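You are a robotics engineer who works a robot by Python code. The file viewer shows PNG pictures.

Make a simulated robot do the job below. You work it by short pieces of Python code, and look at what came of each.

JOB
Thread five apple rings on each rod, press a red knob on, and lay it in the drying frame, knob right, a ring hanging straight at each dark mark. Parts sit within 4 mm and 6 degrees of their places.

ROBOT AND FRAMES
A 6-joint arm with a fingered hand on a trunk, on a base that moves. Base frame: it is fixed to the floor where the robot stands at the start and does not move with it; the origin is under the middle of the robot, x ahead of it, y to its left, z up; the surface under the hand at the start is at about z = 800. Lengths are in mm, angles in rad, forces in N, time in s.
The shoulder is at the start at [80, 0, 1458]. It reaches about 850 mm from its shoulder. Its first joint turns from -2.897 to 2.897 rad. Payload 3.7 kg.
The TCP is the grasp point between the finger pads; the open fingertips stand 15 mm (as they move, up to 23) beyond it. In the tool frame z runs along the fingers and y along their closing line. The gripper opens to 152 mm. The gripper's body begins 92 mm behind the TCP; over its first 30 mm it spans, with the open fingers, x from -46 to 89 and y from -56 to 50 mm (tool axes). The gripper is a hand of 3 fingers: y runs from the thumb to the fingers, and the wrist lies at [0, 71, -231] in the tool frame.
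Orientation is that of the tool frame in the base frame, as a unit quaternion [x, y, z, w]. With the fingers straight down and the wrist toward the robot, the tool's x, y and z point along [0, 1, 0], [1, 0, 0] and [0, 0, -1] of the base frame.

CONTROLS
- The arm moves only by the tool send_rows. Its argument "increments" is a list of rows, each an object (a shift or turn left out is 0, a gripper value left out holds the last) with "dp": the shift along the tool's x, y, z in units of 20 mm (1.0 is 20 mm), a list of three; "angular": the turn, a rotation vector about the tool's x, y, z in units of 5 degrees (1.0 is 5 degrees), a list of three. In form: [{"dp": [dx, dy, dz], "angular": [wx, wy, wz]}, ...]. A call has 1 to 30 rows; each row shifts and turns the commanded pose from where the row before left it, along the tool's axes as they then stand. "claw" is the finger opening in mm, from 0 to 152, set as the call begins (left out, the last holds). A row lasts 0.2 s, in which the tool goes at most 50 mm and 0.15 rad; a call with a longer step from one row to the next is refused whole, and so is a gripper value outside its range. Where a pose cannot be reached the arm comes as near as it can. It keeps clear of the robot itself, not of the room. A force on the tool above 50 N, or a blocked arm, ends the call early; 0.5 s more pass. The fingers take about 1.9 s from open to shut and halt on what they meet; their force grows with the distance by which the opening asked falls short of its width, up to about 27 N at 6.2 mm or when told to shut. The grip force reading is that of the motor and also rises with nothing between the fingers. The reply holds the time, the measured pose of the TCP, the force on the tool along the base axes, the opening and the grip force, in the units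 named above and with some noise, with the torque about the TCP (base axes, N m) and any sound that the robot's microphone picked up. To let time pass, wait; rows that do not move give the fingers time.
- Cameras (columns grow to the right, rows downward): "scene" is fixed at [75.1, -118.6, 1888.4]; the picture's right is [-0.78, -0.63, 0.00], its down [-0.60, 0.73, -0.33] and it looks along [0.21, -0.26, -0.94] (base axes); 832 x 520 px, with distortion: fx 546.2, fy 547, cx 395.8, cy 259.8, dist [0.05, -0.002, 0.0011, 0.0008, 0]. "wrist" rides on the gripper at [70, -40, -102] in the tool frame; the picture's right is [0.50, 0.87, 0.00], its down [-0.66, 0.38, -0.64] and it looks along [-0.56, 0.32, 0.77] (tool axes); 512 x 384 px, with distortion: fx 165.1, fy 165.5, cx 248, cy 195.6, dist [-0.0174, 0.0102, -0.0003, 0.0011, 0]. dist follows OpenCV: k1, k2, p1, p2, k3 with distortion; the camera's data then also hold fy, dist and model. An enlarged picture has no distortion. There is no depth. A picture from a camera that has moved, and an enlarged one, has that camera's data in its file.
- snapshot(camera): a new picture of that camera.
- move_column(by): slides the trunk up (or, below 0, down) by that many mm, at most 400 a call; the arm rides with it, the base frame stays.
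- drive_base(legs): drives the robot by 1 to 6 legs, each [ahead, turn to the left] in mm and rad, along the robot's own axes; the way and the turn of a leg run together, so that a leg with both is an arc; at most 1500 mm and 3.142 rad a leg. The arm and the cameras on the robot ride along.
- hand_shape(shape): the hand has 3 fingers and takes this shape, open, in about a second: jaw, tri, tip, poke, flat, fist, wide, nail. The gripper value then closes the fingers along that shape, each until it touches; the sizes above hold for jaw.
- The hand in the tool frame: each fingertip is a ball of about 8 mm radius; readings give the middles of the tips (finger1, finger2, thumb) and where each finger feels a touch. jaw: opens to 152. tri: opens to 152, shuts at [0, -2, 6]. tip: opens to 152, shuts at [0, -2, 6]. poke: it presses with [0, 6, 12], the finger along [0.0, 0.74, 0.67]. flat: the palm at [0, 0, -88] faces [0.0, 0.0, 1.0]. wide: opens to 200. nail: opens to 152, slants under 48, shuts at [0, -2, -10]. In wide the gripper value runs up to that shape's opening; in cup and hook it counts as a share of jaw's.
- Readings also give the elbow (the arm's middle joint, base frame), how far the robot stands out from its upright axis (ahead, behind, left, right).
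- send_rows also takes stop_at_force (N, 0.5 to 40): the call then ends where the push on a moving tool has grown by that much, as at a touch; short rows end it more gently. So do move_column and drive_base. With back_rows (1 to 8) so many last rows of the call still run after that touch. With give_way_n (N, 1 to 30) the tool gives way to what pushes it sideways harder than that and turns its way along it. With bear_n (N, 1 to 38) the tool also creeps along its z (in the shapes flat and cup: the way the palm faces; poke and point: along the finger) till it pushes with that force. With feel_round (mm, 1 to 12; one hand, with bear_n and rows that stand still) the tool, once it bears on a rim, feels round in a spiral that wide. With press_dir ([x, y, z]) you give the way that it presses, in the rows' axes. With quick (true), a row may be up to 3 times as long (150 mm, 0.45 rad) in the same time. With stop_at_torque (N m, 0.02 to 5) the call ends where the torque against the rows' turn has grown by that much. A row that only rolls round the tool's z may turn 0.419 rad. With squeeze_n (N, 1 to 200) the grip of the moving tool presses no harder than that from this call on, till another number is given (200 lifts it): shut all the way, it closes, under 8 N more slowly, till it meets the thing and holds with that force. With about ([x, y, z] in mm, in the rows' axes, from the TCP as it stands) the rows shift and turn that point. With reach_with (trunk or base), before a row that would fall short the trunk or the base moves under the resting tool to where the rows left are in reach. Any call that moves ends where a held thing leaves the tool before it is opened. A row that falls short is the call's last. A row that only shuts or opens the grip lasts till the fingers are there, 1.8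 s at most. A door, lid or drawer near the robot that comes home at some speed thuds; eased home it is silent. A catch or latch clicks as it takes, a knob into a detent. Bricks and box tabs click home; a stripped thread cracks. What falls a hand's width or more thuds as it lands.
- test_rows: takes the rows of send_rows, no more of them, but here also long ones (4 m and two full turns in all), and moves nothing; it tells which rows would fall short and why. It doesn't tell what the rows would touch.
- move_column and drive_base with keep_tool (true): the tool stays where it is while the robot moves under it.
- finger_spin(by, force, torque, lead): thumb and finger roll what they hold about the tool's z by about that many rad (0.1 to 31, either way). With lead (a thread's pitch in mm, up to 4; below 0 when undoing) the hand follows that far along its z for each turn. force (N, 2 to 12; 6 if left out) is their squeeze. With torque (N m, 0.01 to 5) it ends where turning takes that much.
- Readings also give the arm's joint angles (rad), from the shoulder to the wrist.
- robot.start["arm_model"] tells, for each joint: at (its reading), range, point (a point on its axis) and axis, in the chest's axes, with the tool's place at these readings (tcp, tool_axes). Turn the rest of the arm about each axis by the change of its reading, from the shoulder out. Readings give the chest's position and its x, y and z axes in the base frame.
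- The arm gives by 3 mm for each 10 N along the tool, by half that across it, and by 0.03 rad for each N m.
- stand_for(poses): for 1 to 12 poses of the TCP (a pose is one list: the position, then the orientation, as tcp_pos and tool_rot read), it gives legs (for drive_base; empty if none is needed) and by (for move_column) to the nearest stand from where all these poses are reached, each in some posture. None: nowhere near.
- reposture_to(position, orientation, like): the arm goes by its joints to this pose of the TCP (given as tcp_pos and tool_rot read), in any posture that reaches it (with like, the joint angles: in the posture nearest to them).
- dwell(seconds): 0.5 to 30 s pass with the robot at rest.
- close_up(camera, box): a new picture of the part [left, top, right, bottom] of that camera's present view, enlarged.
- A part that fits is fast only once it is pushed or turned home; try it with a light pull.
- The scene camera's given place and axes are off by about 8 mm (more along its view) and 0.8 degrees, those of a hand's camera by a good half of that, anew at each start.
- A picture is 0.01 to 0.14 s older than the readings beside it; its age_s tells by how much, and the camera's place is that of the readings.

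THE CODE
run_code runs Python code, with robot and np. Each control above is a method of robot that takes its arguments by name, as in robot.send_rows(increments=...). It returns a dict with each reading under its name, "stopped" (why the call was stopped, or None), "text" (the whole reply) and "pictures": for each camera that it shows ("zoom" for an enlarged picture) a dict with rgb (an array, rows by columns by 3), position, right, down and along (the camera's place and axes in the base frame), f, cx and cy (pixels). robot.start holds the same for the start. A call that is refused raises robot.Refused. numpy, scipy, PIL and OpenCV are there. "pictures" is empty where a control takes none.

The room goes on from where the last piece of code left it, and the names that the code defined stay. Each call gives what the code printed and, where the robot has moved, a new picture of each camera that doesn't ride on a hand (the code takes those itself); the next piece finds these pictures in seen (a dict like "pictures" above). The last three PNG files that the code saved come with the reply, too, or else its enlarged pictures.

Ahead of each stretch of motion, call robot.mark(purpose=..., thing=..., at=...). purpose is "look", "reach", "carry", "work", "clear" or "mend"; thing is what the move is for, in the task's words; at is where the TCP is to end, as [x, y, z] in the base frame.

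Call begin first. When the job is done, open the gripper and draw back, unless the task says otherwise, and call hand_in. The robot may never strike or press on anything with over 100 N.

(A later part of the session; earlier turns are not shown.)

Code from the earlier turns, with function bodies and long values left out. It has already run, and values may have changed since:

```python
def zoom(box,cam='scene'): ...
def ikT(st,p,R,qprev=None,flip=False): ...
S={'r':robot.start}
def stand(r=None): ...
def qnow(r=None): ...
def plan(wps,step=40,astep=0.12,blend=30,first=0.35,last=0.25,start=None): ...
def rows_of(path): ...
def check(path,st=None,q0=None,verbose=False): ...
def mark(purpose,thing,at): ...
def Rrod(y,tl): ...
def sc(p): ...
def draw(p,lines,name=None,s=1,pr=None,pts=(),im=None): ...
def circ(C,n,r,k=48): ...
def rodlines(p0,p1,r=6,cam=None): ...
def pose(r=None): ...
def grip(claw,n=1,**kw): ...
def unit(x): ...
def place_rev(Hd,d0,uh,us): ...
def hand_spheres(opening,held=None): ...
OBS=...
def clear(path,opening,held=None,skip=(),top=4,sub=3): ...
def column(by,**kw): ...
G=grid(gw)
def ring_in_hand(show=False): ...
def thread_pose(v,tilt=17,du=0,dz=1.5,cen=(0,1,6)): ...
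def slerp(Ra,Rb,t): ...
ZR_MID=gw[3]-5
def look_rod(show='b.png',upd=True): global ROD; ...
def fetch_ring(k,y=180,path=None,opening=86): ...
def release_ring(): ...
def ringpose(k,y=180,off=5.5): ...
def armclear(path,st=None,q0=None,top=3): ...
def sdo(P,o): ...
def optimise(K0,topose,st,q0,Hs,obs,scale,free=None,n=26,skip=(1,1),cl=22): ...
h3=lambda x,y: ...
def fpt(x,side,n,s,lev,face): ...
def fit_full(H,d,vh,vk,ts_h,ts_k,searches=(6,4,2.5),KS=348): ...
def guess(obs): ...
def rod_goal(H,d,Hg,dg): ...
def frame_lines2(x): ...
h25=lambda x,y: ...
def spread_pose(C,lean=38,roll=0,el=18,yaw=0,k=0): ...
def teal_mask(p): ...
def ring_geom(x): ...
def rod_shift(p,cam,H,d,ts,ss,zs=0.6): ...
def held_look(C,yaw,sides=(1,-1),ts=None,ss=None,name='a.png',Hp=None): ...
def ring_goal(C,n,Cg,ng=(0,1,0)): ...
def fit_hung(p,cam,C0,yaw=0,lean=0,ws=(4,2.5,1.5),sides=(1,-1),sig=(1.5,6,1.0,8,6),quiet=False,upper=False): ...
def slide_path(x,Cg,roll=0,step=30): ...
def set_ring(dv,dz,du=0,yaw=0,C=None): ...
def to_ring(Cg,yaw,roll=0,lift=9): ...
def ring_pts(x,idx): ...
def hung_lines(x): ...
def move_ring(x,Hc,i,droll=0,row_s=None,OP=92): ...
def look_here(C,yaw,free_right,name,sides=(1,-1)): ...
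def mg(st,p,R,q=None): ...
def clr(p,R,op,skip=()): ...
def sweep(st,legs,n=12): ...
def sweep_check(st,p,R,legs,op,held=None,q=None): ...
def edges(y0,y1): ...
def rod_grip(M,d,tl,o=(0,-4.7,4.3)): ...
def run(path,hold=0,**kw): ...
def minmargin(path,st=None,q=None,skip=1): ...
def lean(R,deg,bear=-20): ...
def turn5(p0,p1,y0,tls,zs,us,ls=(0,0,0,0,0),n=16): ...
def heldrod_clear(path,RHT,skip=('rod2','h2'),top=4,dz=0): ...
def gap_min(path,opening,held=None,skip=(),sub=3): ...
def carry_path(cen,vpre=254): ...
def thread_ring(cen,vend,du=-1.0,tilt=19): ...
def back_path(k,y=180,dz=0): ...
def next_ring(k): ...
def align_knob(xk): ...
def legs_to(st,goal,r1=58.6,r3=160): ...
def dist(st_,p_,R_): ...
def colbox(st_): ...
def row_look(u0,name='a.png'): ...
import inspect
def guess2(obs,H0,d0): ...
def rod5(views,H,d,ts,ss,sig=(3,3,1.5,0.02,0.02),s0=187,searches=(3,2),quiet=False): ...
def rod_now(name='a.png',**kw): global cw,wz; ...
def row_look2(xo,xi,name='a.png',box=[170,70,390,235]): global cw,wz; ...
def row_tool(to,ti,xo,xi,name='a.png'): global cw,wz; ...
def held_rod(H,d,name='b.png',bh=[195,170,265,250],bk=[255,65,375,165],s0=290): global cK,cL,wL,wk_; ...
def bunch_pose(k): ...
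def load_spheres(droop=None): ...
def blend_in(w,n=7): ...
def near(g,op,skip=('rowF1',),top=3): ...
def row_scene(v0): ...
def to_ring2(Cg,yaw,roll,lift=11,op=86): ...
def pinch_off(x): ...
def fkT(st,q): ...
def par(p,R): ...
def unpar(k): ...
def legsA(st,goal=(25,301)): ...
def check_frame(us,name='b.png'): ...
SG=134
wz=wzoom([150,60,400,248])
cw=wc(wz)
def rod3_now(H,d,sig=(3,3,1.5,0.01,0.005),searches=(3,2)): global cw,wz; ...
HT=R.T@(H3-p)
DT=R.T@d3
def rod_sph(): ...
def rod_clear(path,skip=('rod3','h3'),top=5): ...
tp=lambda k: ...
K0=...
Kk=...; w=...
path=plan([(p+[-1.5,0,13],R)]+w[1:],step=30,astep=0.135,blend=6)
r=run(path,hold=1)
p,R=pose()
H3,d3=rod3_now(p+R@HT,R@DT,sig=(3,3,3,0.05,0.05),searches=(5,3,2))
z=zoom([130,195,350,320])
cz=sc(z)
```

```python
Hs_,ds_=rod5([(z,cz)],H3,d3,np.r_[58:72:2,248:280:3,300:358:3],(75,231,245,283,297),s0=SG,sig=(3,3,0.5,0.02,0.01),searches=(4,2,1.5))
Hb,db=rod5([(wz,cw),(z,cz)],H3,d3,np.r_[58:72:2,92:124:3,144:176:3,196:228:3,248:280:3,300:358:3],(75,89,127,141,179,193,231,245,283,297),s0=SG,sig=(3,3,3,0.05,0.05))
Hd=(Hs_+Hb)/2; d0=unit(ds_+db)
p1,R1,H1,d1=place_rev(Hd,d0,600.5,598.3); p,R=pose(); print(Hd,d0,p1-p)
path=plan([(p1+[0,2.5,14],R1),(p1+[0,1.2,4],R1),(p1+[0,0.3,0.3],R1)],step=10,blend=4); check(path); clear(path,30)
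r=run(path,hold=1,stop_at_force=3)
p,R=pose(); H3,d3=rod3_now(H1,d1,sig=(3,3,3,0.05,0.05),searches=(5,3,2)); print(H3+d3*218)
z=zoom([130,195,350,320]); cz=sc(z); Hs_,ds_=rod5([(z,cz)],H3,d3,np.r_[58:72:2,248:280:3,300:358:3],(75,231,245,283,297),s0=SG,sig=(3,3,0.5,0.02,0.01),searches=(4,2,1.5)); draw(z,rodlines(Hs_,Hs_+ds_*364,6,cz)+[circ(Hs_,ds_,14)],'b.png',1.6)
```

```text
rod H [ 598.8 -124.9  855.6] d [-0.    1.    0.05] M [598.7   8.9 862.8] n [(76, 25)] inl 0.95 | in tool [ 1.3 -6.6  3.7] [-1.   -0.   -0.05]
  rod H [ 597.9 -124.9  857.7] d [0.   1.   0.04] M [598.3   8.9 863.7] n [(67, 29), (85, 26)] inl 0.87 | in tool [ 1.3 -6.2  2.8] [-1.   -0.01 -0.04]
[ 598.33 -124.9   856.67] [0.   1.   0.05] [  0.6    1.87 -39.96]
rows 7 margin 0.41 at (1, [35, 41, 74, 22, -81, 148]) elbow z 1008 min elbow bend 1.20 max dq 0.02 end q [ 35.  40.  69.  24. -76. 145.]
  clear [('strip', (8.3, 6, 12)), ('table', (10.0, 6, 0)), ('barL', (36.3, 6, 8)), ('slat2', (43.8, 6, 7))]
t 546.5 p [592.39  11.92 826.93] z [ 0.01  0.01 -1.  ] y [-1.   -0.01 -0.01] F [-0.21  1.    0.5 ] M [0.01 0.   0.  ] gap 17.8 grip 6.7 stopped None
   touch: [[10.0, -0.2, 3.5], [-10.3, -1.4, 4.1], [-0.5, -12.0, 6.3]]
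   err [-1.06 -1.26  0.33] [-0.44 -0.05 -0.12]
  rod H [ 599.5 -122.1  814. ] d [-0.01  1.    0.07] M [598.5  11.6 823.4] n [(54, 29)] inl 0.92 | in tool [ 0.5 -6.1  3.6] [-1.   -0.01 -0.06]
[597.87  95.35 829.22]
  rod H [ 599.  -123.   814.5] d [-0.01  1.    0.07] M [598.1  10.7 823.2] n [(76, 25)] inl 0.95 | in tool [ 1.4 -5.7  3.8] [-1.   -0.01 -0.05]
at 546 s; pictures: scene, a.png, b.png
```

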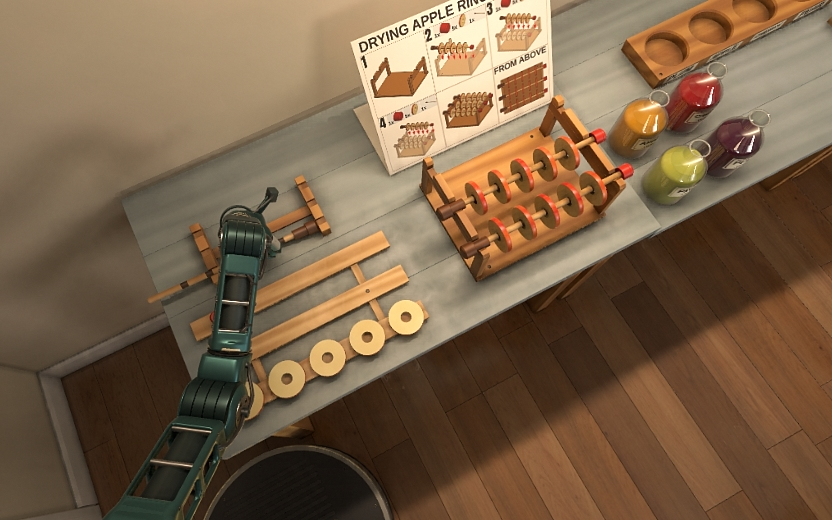

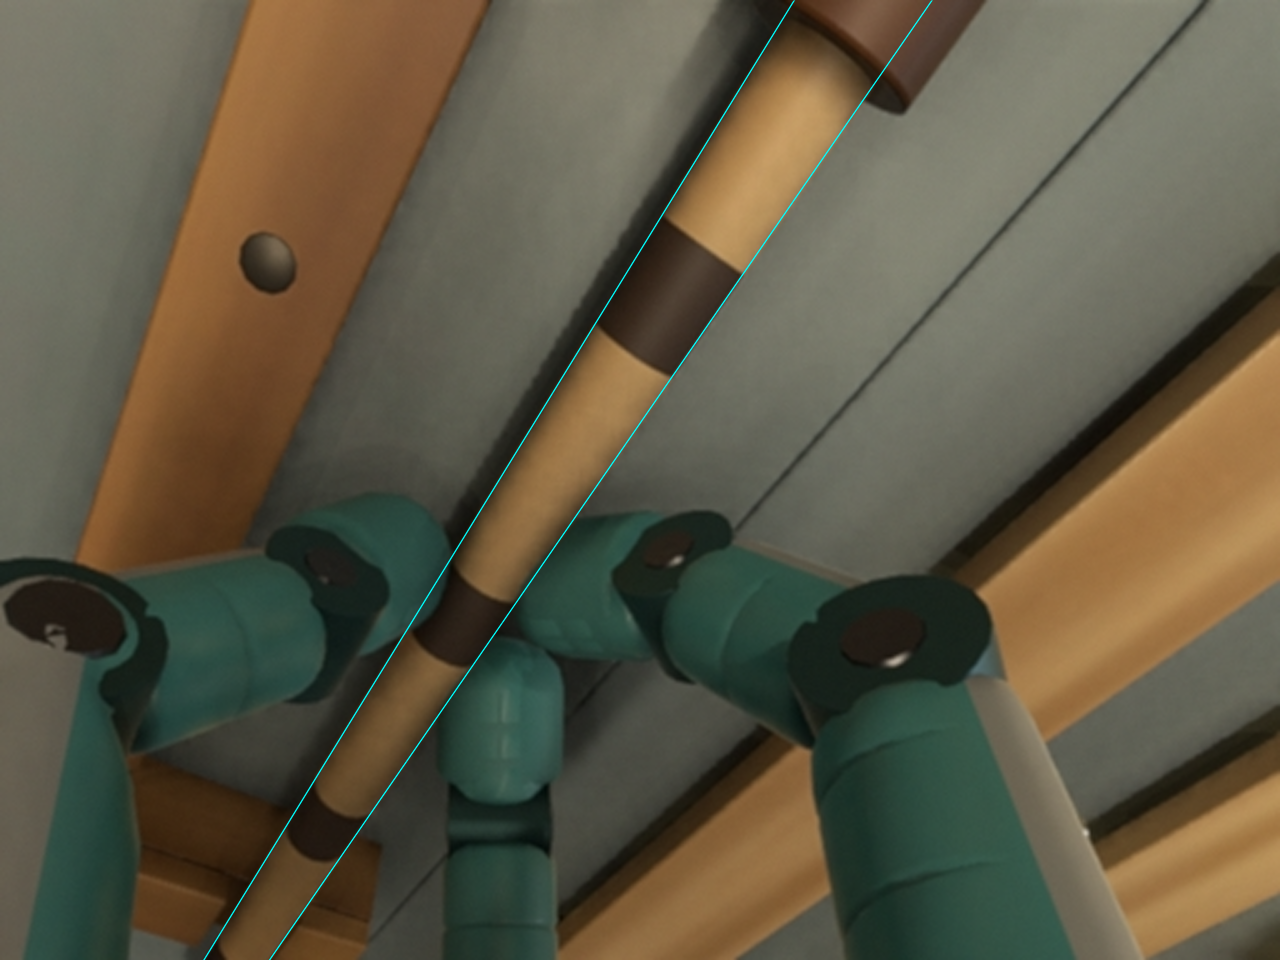

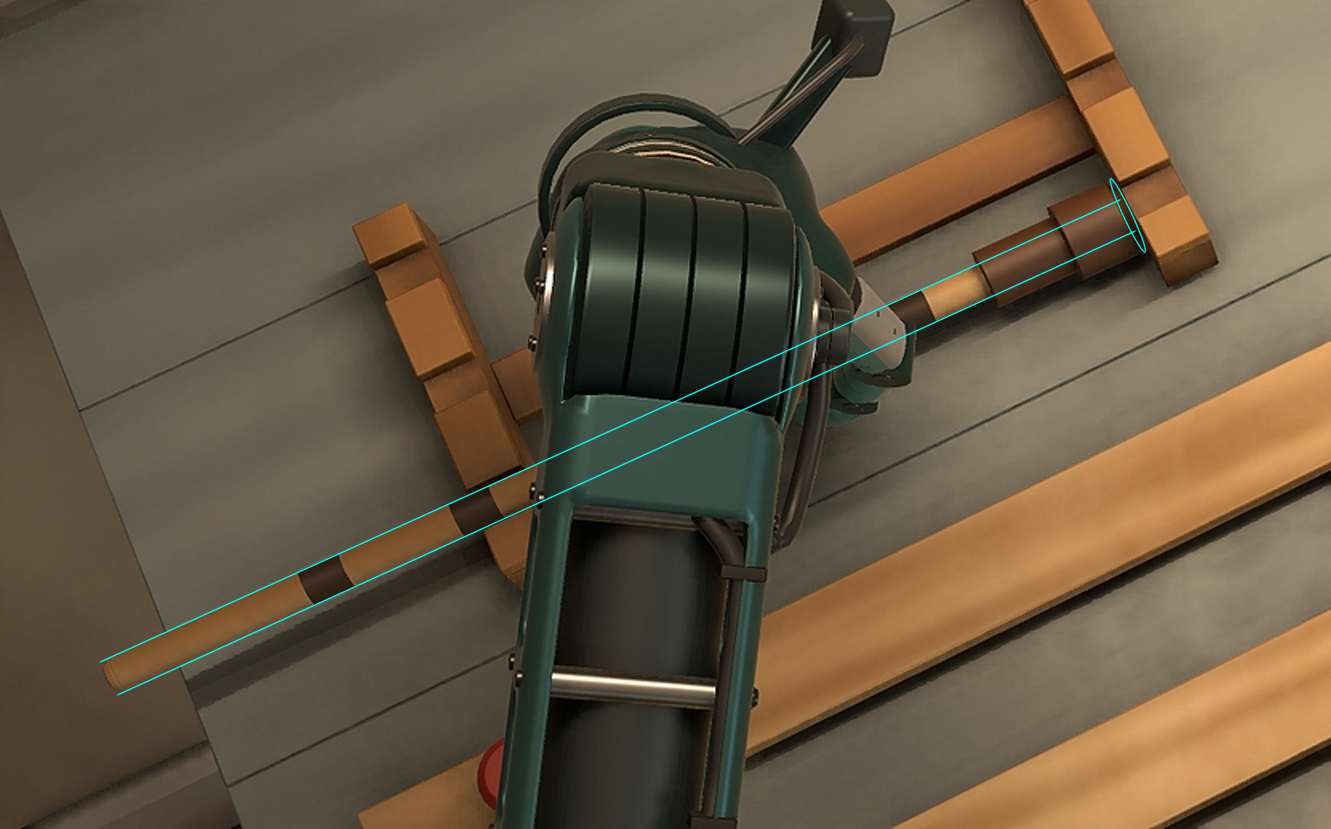

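```python
mark('clear','rod',pose()[0]+[0,0,35]); r=grip(34)
ROD=(np.array([599.2,-122.8,814.8]),np.array([597.0,240.4,837.8])); OBS['work']=('c',*ROD,6)
OBS['wh']=('c',ROD[0],ROD[0]+unit(ROD[1]-ROD[0])*54,14)
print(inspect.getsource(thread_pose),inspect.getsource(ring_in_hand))
save=S['est']; st=stand(); cen0=np.array([0,0,6.7])
try:
  for k in range(5):
    S['est']=ringpose(k); q0=ikT(st,*S['est'],np.radians([20,10,110,0,-60,150])); pa=carry_path(cen0)
    S['est']=thread_pose(190,19,-1,2.5,cen0); q1=ikT(st,*S['est'],ikT(st,*pa[-1],check(pa,q0=q0))); pb_=back_path(k,dz=0.6); check(pb_,q0=q1)
    print(k,len(pa),gap_min(pa[1:-2],66,'ring',skip=(f'ring{k}',)),len(pb_),gap_min(pb_[3:-2],86,skip=(f'ring{k}',)),gap_min(pb_[-3:],86,skip=(f'ring{k}',)))
finally: S['est']=save
```

```text
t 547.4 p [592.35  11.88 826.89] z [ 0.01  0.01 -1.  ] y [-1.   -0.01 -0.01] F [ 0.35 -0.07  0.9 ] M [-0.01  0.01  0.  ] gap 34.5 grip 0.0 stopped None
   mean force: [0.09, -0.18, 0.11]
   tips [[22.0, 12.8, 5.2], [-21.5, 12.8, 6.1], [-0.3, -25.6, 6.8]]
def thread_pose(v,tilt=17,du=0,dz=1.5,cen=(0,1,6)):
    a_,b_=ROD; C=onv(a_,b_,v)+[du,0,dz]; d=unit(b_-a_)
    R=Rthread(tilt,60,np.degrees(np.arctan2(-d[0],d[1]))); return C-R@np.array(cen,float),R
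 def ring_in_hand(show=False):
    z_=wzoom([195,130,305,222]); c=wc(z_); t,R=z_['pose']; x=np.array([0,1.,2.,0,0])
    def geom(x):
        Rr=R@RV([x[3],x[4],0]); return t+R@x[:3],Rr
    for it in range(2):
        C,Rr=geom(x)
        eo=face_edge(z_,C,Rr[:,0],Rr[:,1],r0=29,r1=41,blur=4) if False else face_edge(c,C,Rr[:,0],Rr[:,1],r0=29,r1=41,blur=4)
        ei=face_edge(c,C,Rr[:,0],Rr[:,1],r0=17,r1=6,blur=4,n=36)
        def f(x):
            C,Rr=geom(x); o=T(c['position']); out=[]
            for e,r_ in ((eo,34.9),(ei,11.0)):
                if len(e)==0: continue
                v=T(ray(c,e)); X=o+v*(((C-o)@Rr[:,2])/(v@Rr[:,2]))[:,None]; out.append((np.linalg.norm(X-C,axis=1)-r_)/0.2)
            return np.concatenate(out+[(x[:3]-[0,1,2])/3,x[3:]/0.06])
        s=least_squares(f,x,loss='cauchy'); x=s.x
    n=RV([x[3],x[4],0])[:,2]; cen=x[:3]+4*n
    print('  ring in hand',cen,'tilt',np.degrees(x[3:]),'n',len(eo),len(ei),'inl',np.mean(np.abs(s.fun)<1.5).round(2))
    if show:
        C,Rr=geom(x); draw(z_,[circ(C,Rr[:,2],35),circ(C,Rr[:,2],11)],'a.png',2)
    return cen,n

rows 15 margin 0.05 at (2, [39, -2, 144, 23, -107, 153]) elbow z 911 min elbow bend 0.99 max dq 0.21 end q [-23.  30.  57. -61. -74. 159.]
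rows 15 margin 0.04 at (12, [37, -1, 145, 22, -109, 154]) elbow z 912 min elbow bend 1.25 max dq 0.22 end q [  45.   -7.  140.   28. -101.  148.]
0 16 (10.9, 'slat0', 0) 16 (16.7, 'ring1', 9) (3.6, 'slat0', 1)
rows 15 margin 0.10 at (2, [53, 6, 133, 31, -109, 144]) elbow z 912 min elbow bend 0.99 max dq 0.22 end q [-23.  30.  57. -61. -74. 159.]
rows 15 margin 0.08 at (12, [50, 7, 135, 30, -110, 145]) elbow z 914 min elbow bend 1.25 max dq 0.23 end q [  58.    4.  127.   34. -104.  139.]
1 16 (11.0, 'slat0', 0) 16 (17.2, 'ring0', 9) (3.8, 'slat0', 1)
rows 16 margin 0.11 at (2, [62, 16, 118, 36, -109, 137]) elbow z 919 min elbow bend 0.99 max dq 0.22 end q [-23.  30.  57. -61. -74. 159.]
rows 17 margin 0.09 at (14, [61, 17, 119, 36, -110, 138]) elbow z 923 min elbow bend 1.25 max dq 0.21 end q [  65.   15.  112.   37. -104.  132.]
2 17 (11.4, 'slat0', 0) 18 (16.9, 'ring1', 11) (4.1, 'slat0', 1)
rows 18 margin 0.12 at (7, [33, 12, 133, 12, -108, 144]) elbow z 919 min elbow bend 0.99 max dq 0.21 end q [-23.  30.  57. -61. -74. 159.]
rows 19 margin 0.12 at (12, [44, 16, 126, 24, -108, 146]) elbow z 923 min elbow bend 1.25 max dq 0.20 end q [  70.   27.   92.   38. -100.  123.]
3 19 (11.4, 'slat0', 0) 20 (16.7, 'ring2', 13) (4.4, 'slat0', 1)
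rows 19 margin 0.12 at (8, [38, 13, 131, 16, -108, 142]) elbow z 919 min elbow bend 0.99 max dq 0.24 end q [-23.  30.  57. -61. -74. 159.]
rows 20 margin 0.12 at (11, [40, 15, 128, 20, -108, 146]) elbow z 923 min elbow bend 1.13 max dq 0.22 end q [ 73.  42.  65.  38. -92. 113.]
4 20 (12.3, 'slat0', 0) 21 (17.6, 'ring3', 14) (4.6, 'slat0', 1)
at 547 s; pictures: scene
```

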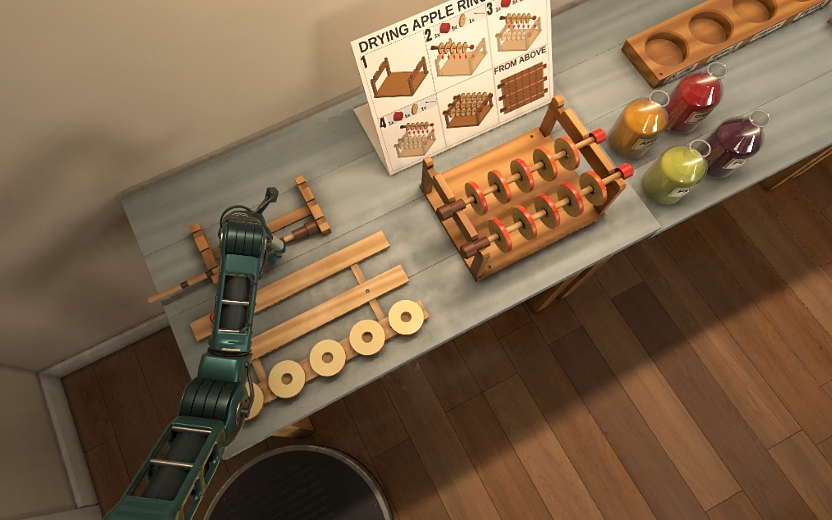

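```python
r=column(13)
st=stand(); p,R=pose(); pe,Re=ringpose(4); pe=pe+[0,0,0.6]
path=plan([(p+[-3,-2,24],R),(np.array([470,-90,878]),slerp(R,Re,0.6)),(pe+[0,0,36],Re),(pe,Re)],blend=22,step=42,astep=0.13,last=0.15)
check(path); clear(path[1:],86,skip=('ring4',),top=5); clear(path[:2],60); armclear(path); print(robot.test_rows(increments=rows_of(path))['text'][:200])
# ring places as they lie now
z=zoom([260,285,440,405]); cz=sc(z); draw(z,[circ([G[k][0],G[k][1],ZR_MID+4.5],[0,0,1],rr) for k in range(5) for rr in (35,11)],'a.png',1.6)
```

```text
t 548.2 p [592.34  11.71 839.6 ] z [ 0.01  0.01 -1.  ] y [-1.   -0.01 -0.01] F [0.87 0.26 0.5 ] M [ 0.01 -0.04  0.02] gap 34.6 grip 0.0 stopped None
   stand [  29.13  297.42   -0.   1258.6 ]
rows 12 margin 0.33 at (9, [71, 41, 71, 38, -96, 119]) elbow z 1011 min elbow bend 1.10 max dq 0.08 end q [ 73.  41.  63.  38. -91. 112.]
  clear [('slat0', (4.6, 10, 6)), ('ring3', (7.6, 10, 7)), ('table', (9.9, 10, 0)), ('slat1', (13.5, 10, 12)), ('work', (25.0, 0, 6))]
  clear [('work', (11.1, 0, 6)), ('strip', (15.3, 0, 12)), ('table', (22.7, 0, 0)), ('barL', (34.4, 0, 7))]
  arm [('ring0', (122, 3, 2)), ('ring1', (127, 4, 2)), ('slat0', (133, 3, 2))]
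every row is in reach
fingertips at the last pose, as now bent (base frame): [[202.0, -324.0, 819.0], [220.0, -284.0, 820.0], [247.0, -319.0, 819.0]]
at 548 s; pictures: scene, a.png
```

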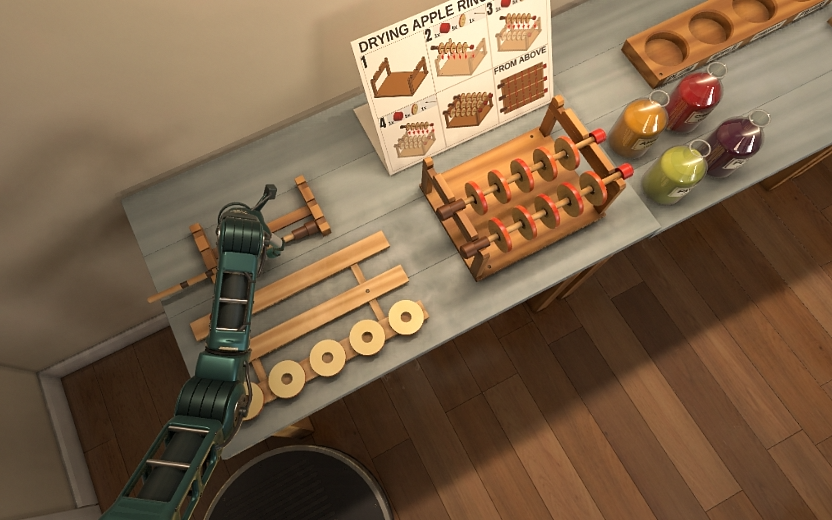

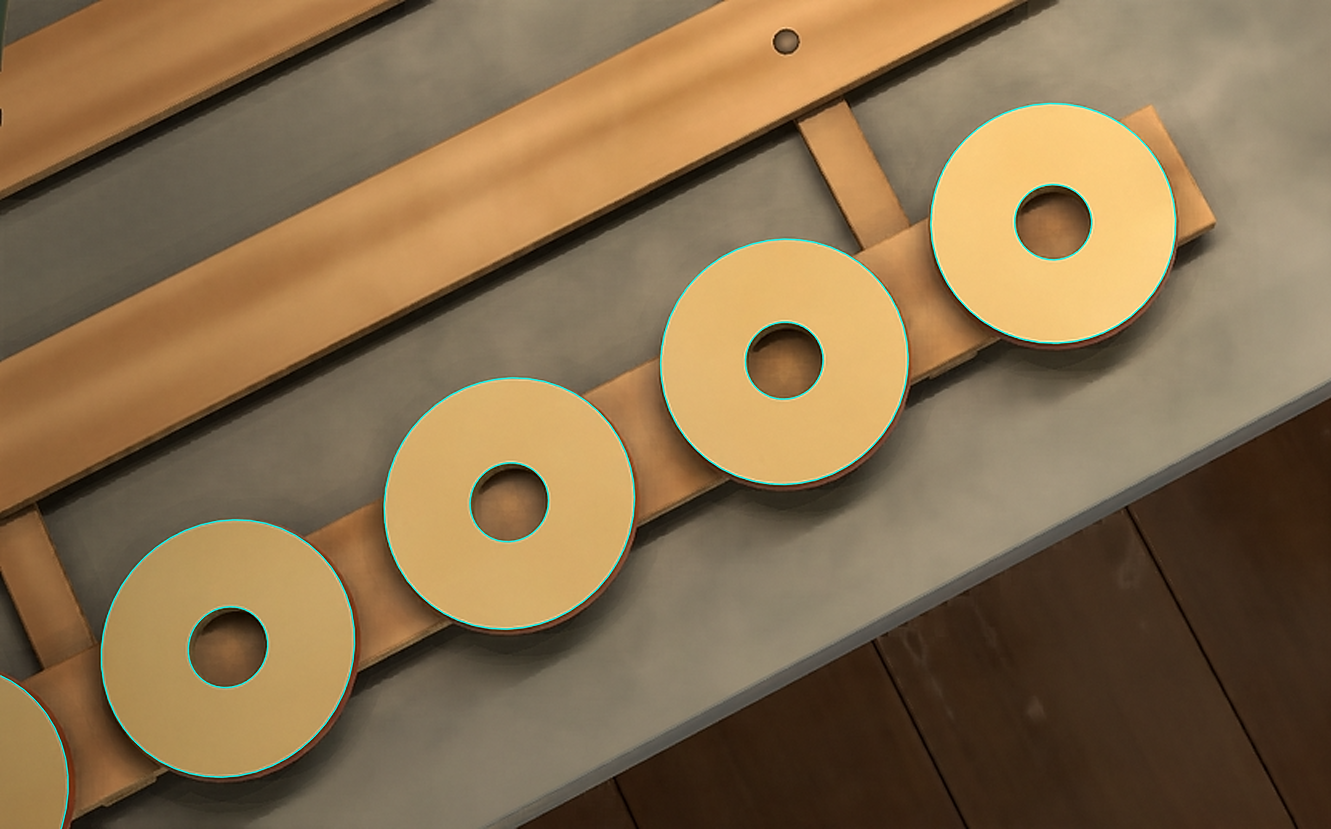

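```python
cen=fetch_ring(4,path=path); print(cen,S['r']['touch'])
look_rod(); print(ROD)
```

```text
t 551.0 p [ 326.54 -195.99  824.84] z [-0.    0.01 -1.  ] y [-1. -0.  0.] F [-0.04  0.09 -0.3 ] M [-0.03 -0.03 -0.01] gap 85.2 grip 0.0 stopped None
   err [-0.76 -1.38 -3.89] [0.29 0.2  0.21]
t 551.8 p [ 326.41 -196.28  824.1 ] z [-0.  0. -1.] y [-1. -0.  0.] F [-0.08  0.18  0.6 ] M [-0.02  0.04  0.02] gap 65.3 grip 6.2 stopped None
   mean force: [0.17, -0.09, 0.08] | touch: [[30.4, 16.6, 5.5], [-30.0, 17.4, 6.7], [-1.0, -33.2, 5.4]]
   tips [[36.0, 20.5, 5.6], [-36.3, 21.8, 6.8], [-0.3, -40.1, 5.6]]
  ring in hand [0.04 0.89 2.09] tilt [0.15 0.16] n 69 36 inl 1.0
[0.04 0.89 3.09] [[30.4, 16.6, 5.5], [-30.0, 17.4, 6.7], [-1.0, -33.2, 5.4]]
  rod [ 598.37 -122.8   814.8 ] [596.89 240.4  837.8 ] shift [-0.83 -0.11] [153, 121] inl 0.92 marks [(-41.2, 13.9), (10.7, 13.9)]
(array([ 598.37, -122.8 ,  814.8 ]), array([596.89, 240.4 , 837.8 ]))
at 552 s; pictures: scene, b.png
```

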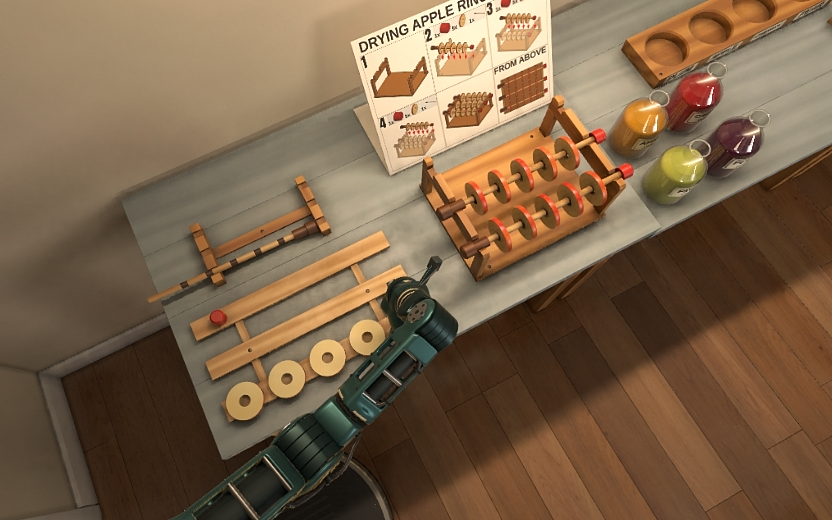

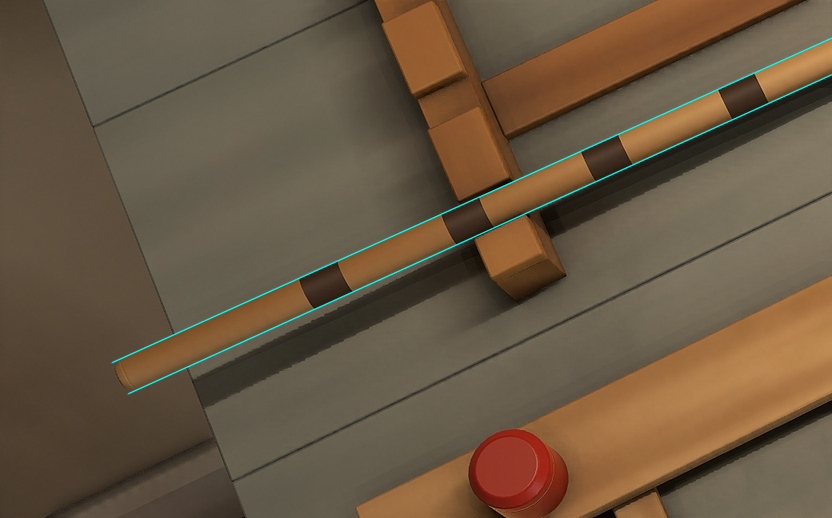

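```python
r=thread_ring(cen,187); print(r['stopped'],r['touch'])
```

```text
margin 0.16 gap (10.3, 'slat0', 0)
t 556.2 p [597.79 256.57 839.53] z [ 0.   -0.98 -0.21] y [-0.87 -0.11  0.48] F [-0.11  0.5  -1.5 ] M [0.01 0.03 0.  ] gap 65.5 grip 5.8 stopped None
   touch: [[31.0, 17.4, 6.0], [-30.2, 17.8, 6.0], [-1.3, -33.5, 6.2]]
   err [ 0.63 -1.6   1.13] [ 0.   -0.28 -0.11]
  ring in hand [0.19 0.96 2.25] tilt [0.46 0.2 ] n 72 33 inl 0.85
t 559.5 p [597.74 190.44 838.27] z [ 0.   -0.95 -0.32] y [-0.87 -0.16  0.47] F [-0.11  0.5   0.1 ] M [ 0.   -0.01  0.02] gap 66.3 grip 6.0 stopped None
   touch: [[30.6, 16.9, 5.7], [-30.2, 18.4, 4.4], [-1.0, -35.2, 5.9]]
   err [2.58 0.72 2.42] [-0.22  0.02 -0.01]
None [[30.6, 16.9, 5.7], [-30.2, 18.4, 4.4], [-1.0, -35.2, 5.9]]
at 560 s; pictures: scene, a.png, w.png
```

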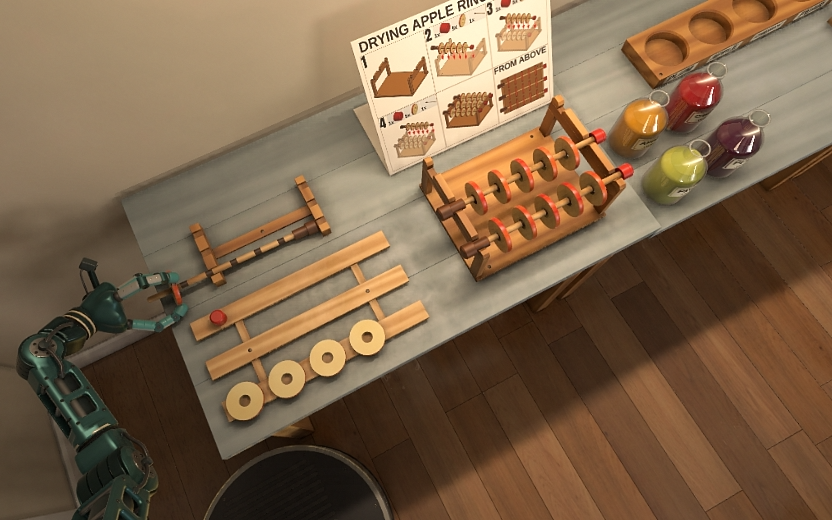

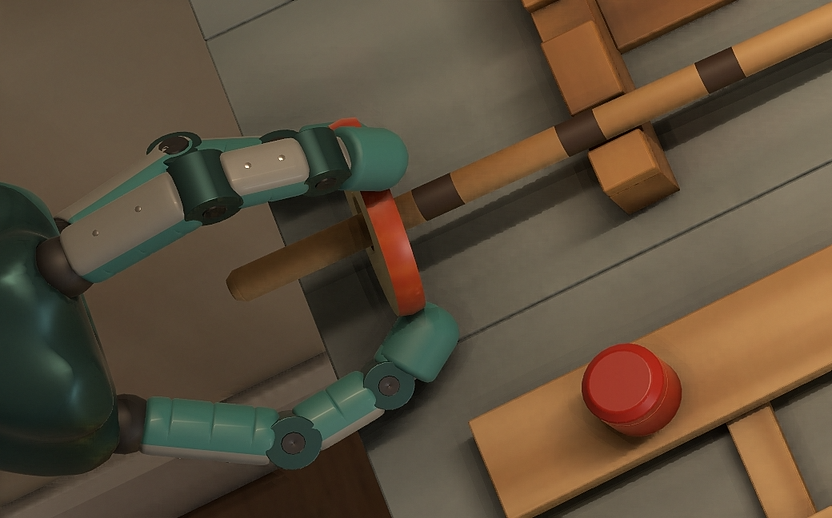

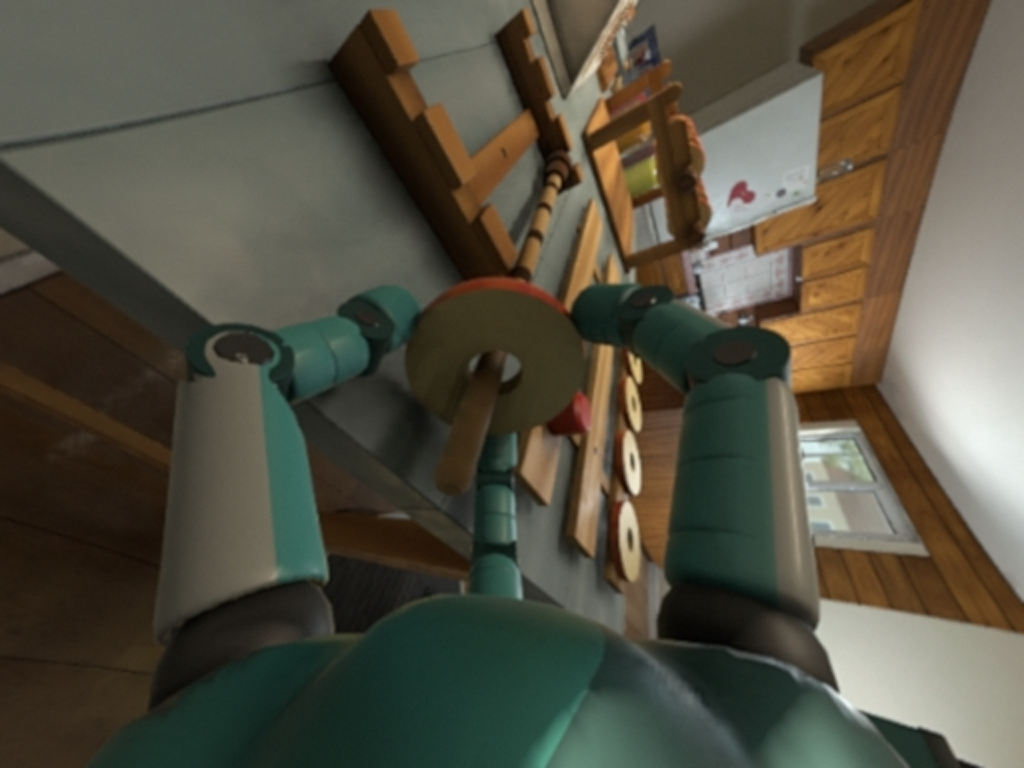

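```python
def next_ring(k,dz=0.6):
    path=back_path(k,dz=dz); mm=minmargin(path); gm=gap_min(path[3:-2],86,skip=(f'ring{k}',)); ge=gap_min(path[-3:],86,skip=(f'ring{k}',)); print('  margin',round(mm,2),'gap',gm,ge)
    assert mm>0.05 and gm[0]>5 and ge[0]>1
    t=robot.test_rows(increments=rows_of(path))['text']; assert t.startswith('every'),t
    release_ring(); cen=fetch_ring(k,path=path); assert all(t is not None for t in S['r']['touch']); look_rod(); return cen
cen=next_ring(3,2.0)
```

```text
margin 0.15 gap (17.8, 'ring2', 13) (5.1, 'slat0', 1)
t 560.8 p [598.22 190.6  838.78] z [ 0.   -0.95 -0.32] y [-0.87 -0.16  0.47] F [ 0.26 -0.1   0.6 ] M [-0.01  0.03  0.  ] gap 76.3 grip 0.0 stopped None
   mean force: [0.0, -0.07, -0.1]
   tips [[40.1, 23.2, 5.8], [-40.2, 23.2, 5.8], [0.2, -45.7, 5.8]]
t 564.9 p [ 327.18 -109.93  828.57] z [-0.    0.01 -1.  ] y [-1. -0.  0.] F [-0.56 -0.46  0.1 ] M [ 0.   -0.03  0.02] gap 85.0 grip 0.0 stopped None
   err [ 0.23 -1.2   2.76] [0.31 0.28 0.08]
t 565.9 p [ 327.32 -110.04  829.41] z [-0.  0. -1.] y [-1. -0.  0.] F [ 0.6  -0.39  0.2 ] M [ 0.02 -0.02 -0.03] gap 66.8 grip 5.9 stopped None
   mean force: [0.28, -0.16, 0.22] | touch: [[30.6, 16.8, 7.2], [-30.3, 17.8, 7.5], [-1.1, -35.0, 6.8]]
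   tips [[36.3, 20.8, 5.4], [-35.7, 21.1, 6.1], [0.6, -41.4, 6.7]]
  ring in hand [ 0.17  0.17 10.13] tilt [0.2  0.16] n 69 36 inl 0.85
  rod [ 598.05 -122.8   814.8 ] [596.89 240.4  837.8 ] shift [-0.32 -0.01] [155, 118] inl 0.92 marks [(-41.4, 13.9), (10.5, 13.9)]
at 566 s; pictures: scene, b.png
```

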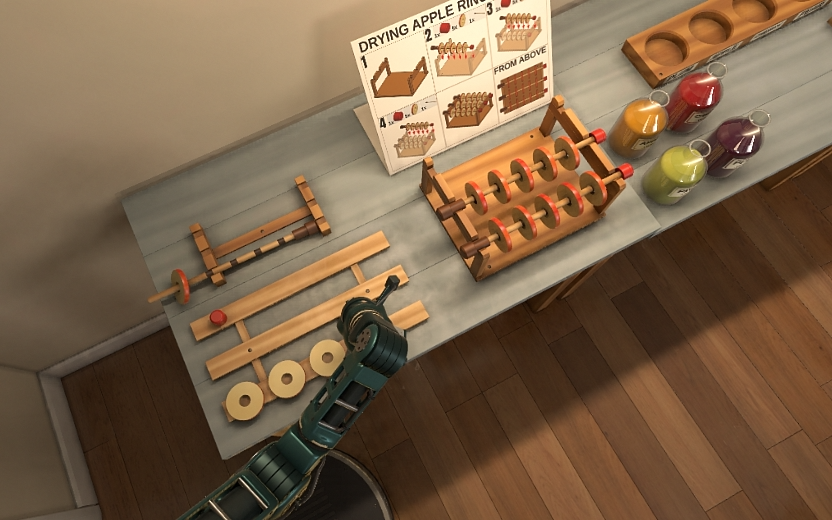

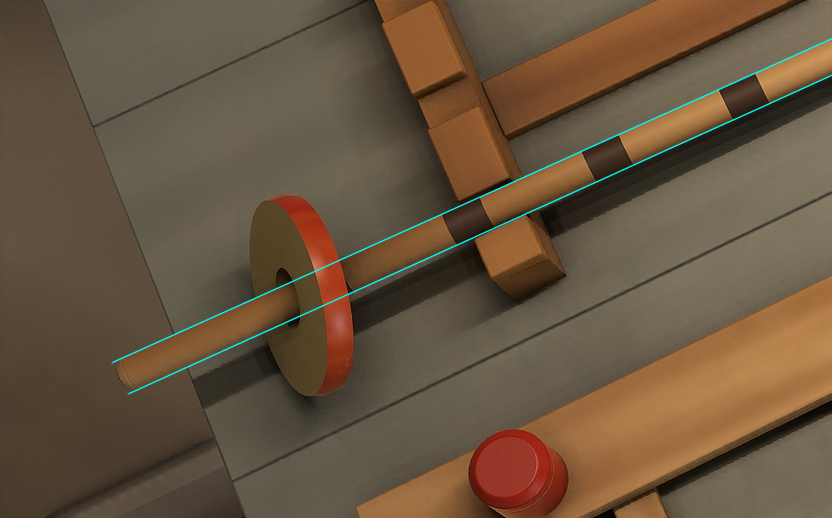

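```python
p,R=pose(); mark('mend','apple ring',p-[0,0,4])
r=run([(p,R),(p,R),(p-[0,0,4.2],R)],claw=74.)
r=grip(58,squeeze_n=6); c,n=ring_in_hand(); cen=c+n
```

```text
t 567.4 p [ 327.42 -110.74  825.27] z [-0.  0. -1.] y [-1. -0.  0.] F [ 0.42 -0.47 -0.6 ] M [ 0.02 -0.01  0.  ] gap 74.3 grip 0.0 stopped None
   err [ 0.27 -2.02  0.16] [ 0.02  0.02 -0.02]
t 568.3 p [ 327.44 -111.08  825.33] z [-0.  0. -1.] y [-1. -0.  0.] F [0.47 0.42 1.  ] M [-0.01 -0.    0.01] gap 67.2 grip 6.1 stopped None
   mean force: [-0.01, -0.29, 0.33] | touch: [[30.5, 17.5, 5.5], [-30.0, 18.4, 5.7], [-1.1, -35.3, 5.8]]
   tips [[35.4, 20.8, 6.4], [-36.1, 20.6, 5.4], [0.4, -40.4, 5.7]]
  ring in hand [0.17 0.67 4.41] tilt [0.35 0.22] n 72 36 inl 0.96
at 568 s; pictures: scene, 978_zoom.png
```

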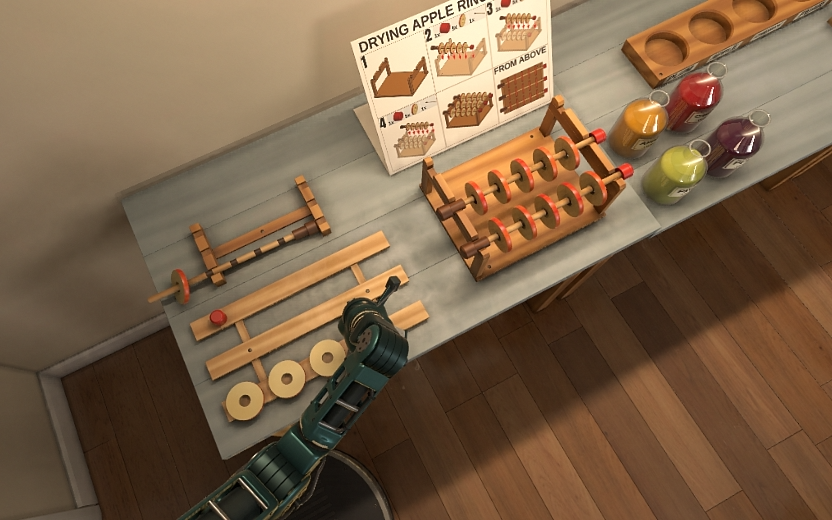

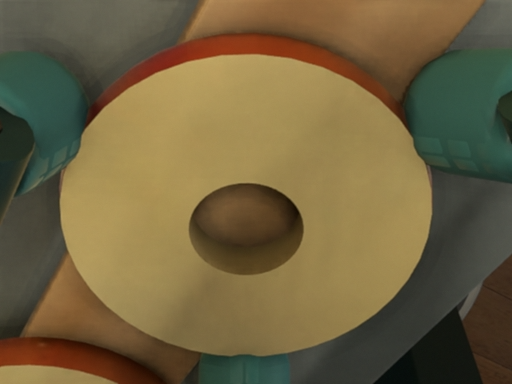

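```python
r=thread_ring(cen,189); print(r['stopped'],r['touch'])
```

```text
margin 0.16 gap (11.0, 'slat0', 0)
t 572.3 p [597.45 259.34 839.42] z [-0.   -0.98 -0.21] y [-0.86 -0.11  0.49] F [ 0.67 -0.8  -0.5 ] M [-0.06  0.03 -0.03] gap 66.0 grip 6.4 stopped None
   touch: [[30.9, 16.6, 6.2], [-30.7, 18.7, 5.8], [-0.6, -35.1, 5.1]]
   err [ 0.39 -0.15 -0.55] [ 0.2   0.12 -0.17]
  ring in hand [0.17 0.31 4.86] tilt [-0.03  0.24] n 64 33 inl 0.85
t 575.6 p [596.18 194.67 838.54] z [ 0.   -0.95 -0.32] y [-0.87 -0.16  0.47] F [ 0.62 -0.17  0.3 ] M [ 0.02 -0.01  0.  ] gap 65.4 grip 6.7 stopped None
   touch: [[29.6, 17.2, 5.8], [-29.8, 18.1, 5.5], [-1.2, -34.9, 5.9]]
   err [-0.53  0.61  0.09] [-0.1  -0.3  -0.03]
None [[29.6, 17.2, 5.8], [-29.8, 18.1, 5.5], [-1.2, -34.9, 5.9]]
at 576 s; pictures: scene, a.png, w.png
```

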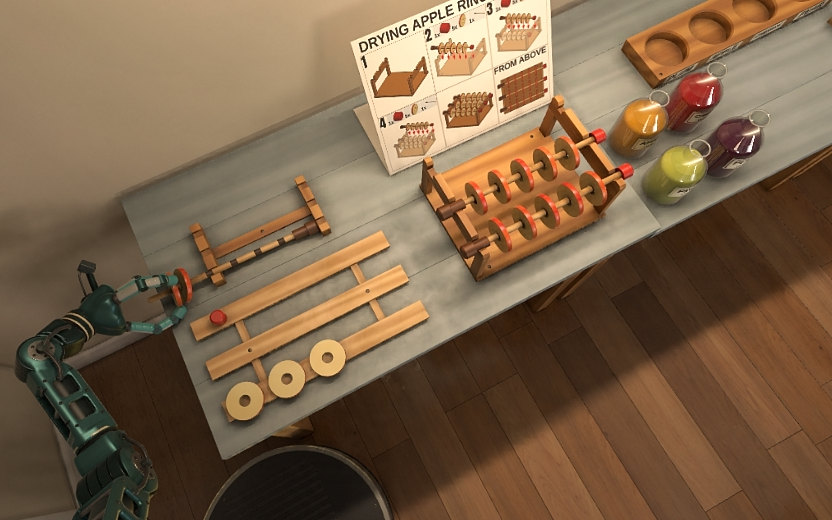

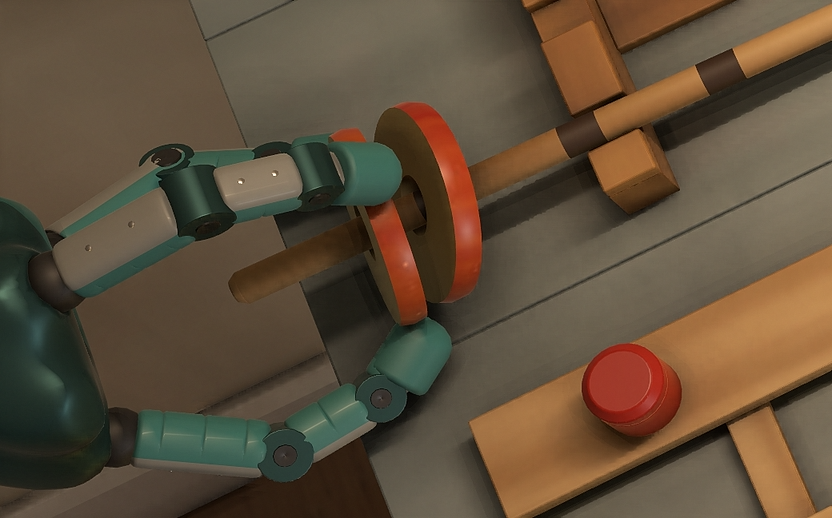

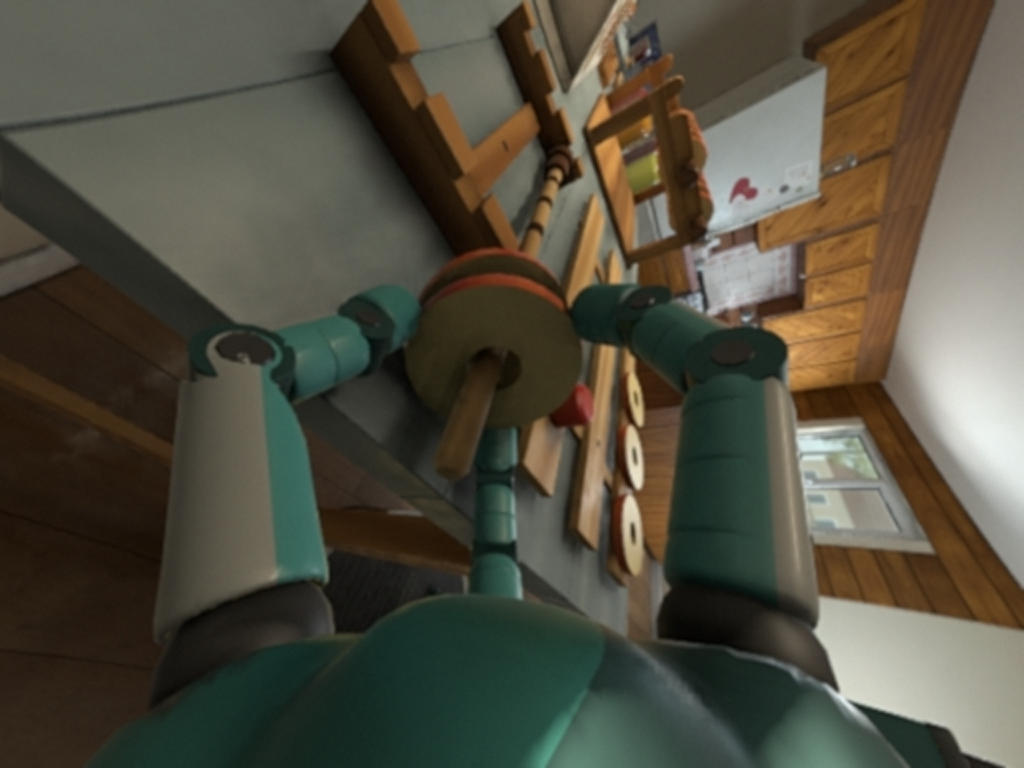

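```python
src=inspect.getsource(ring_in_hand).replace('def ring_in_hand(show=False):','def ring_ahead(x0,show=False):').replace('x=np.array([0,1.,2.,0,0])','x=np.r_[x0,0,0].astype(float)').replace('(x[:3]-[0,1,2])/3','(x[:3]-x0)/4').replace('wzoom([195,130,305,222])','wzoom([188,124,305,222])')
exec(src,globals())
def fetch_ring(k,y=180,path=None,opening=86):
    mark('reach','apple ring',path[-1][0])
    r=run(path,claw=opening)
    if r['stopped']: return None
    c,n=ring_ahead(np.array([0,-5.5,2.5])); dz=c[2]-5.4; p,R=pose()
    assert abs(dz)<6
    if abs(dz)>1.2:
        r=run([(p,R),(p+R@[0,0,dz*0.85],R)],hold=3,claw=58.,squeeze_n=6)
    else: r=grip(58,squeeze_n=6)
    OBS.pop(f'ring{k}',None)
    c,n=ring_in_hand(); return c+n
cen=next_ring(2,0.8)
if 3<cen[2]<8.3:
    r=thread_ring(cen,191); print(r['stopped'],r['touch'])
```

```text
margin 0.12 gap (17.0, 'ring1', 11) (4.2, 'slat0', 1)
t 576.8 p [596.07 194.84 838.51] z [ 0.   -0.95 -0.32] y [-0.87 -0.16  0.47] F [-1.13  0.6  -0.2 ] M [0.02 0.02 0.03] gap 75.3 grip 0.0 stopped None
   mean force: [0.01, 0.09, -0.2]
   tips [[39.9, 22.8, 6.2], [-39.9, 23.2, 6.0], [-0.2, -46.6, 5.8]]
t 580.7 p [328.02 -23.57 826.2 ] z [ 0.   -0.01 -1.  ] y [-1. -0. -0.] F [ 0.13 -0.81  0.1 ] M [0.01 0.02 0.01] gap 85.6 grip 0.0 stopped None
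   err [ 1.81 -0.19 -0.56] [-0.41 -0.11  0.27]
  ring in hand [-0.11 -3.96  5.41] tilt [-0.1  -0.44] n 72 36 inl 1.0
t 581.6 p [328.27 -23.7  826.09] z [ 0.   -0.01 -1.  ] y [-1. -0. -0.] F [-0.57  0.3  -0.4 ] M [0.01 0.02 0.  ] gap 66.8 grip 5.6 stopped None
   mean force: [-0.37, 0.12, 0.14] | touch: [[31.2, 17.2, 5.9], [-31.1, 17.5, 6.7], [-1.7, -34.9, 6.2]]
   tips [[35.6, 20.5, 6.0], [-35.7, 21.0, 6.7], [0.0, -41.3, 6.1]]
  ring in hand [0.18 0.44 4.57] tilt [-0.06 -0.06] n 72 36 inl 0.97
  rod [ 598.09 -122.8   814.8 ] [596.84 240.4  837.8 ] shift [ 0.04 -0.05] [154, 117] inl 0.96 marks [(-41.4, 13.9), (10.5, 13.9)]
  margin 0.14 gap (11.2, 'slat0', 0)
t 585.2 p [597.81 259.44 840.35] z [ 0.   -0.98 -0.21] y [-0.87 -0.11  0.48] F [0.64 0.28 0.4 ] M [ 0.01 -0.02 -0.02] gap 66.9 grip 5.6 stopped None
   touch: [[31.2, 17.5, 6.6], [-29.1, 18.0, 6.3], [-1.1, -34.6, 6.2]]
   err [ 2.12 -0.26  1.72] [ 0.27 -0.25 -0.04]
  ring in hand [0.39 0.05 4.88] tilt [ 0.27 -0.01] n 51 31 inl 0.82
t 588.5 p [595.81 196.3  839.2 ] z [ 0.   -0.95 -0.32] y [-0.86 -0.16  0.48] F [ 0.1   1.02 -1.1 ] M [ 0.05  0.01 -0.03] gap 67.2 grip 6.0 stopped None
   touch: [[30.7, 16.5, 5.2], [-29.6, 17.2, 6.0], [-1.2, -34.9, 6.2]]
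   err [-0.71 -0.66  1.45] [-0.39  0.21  0.05]
None [[30.7, 16.5, 5.2], [-29.6, 17.2, 6.0], [-1.2, -34.9, 6.2]]
at 589 s; pictures: scene, b.png, a.png, w.png
```

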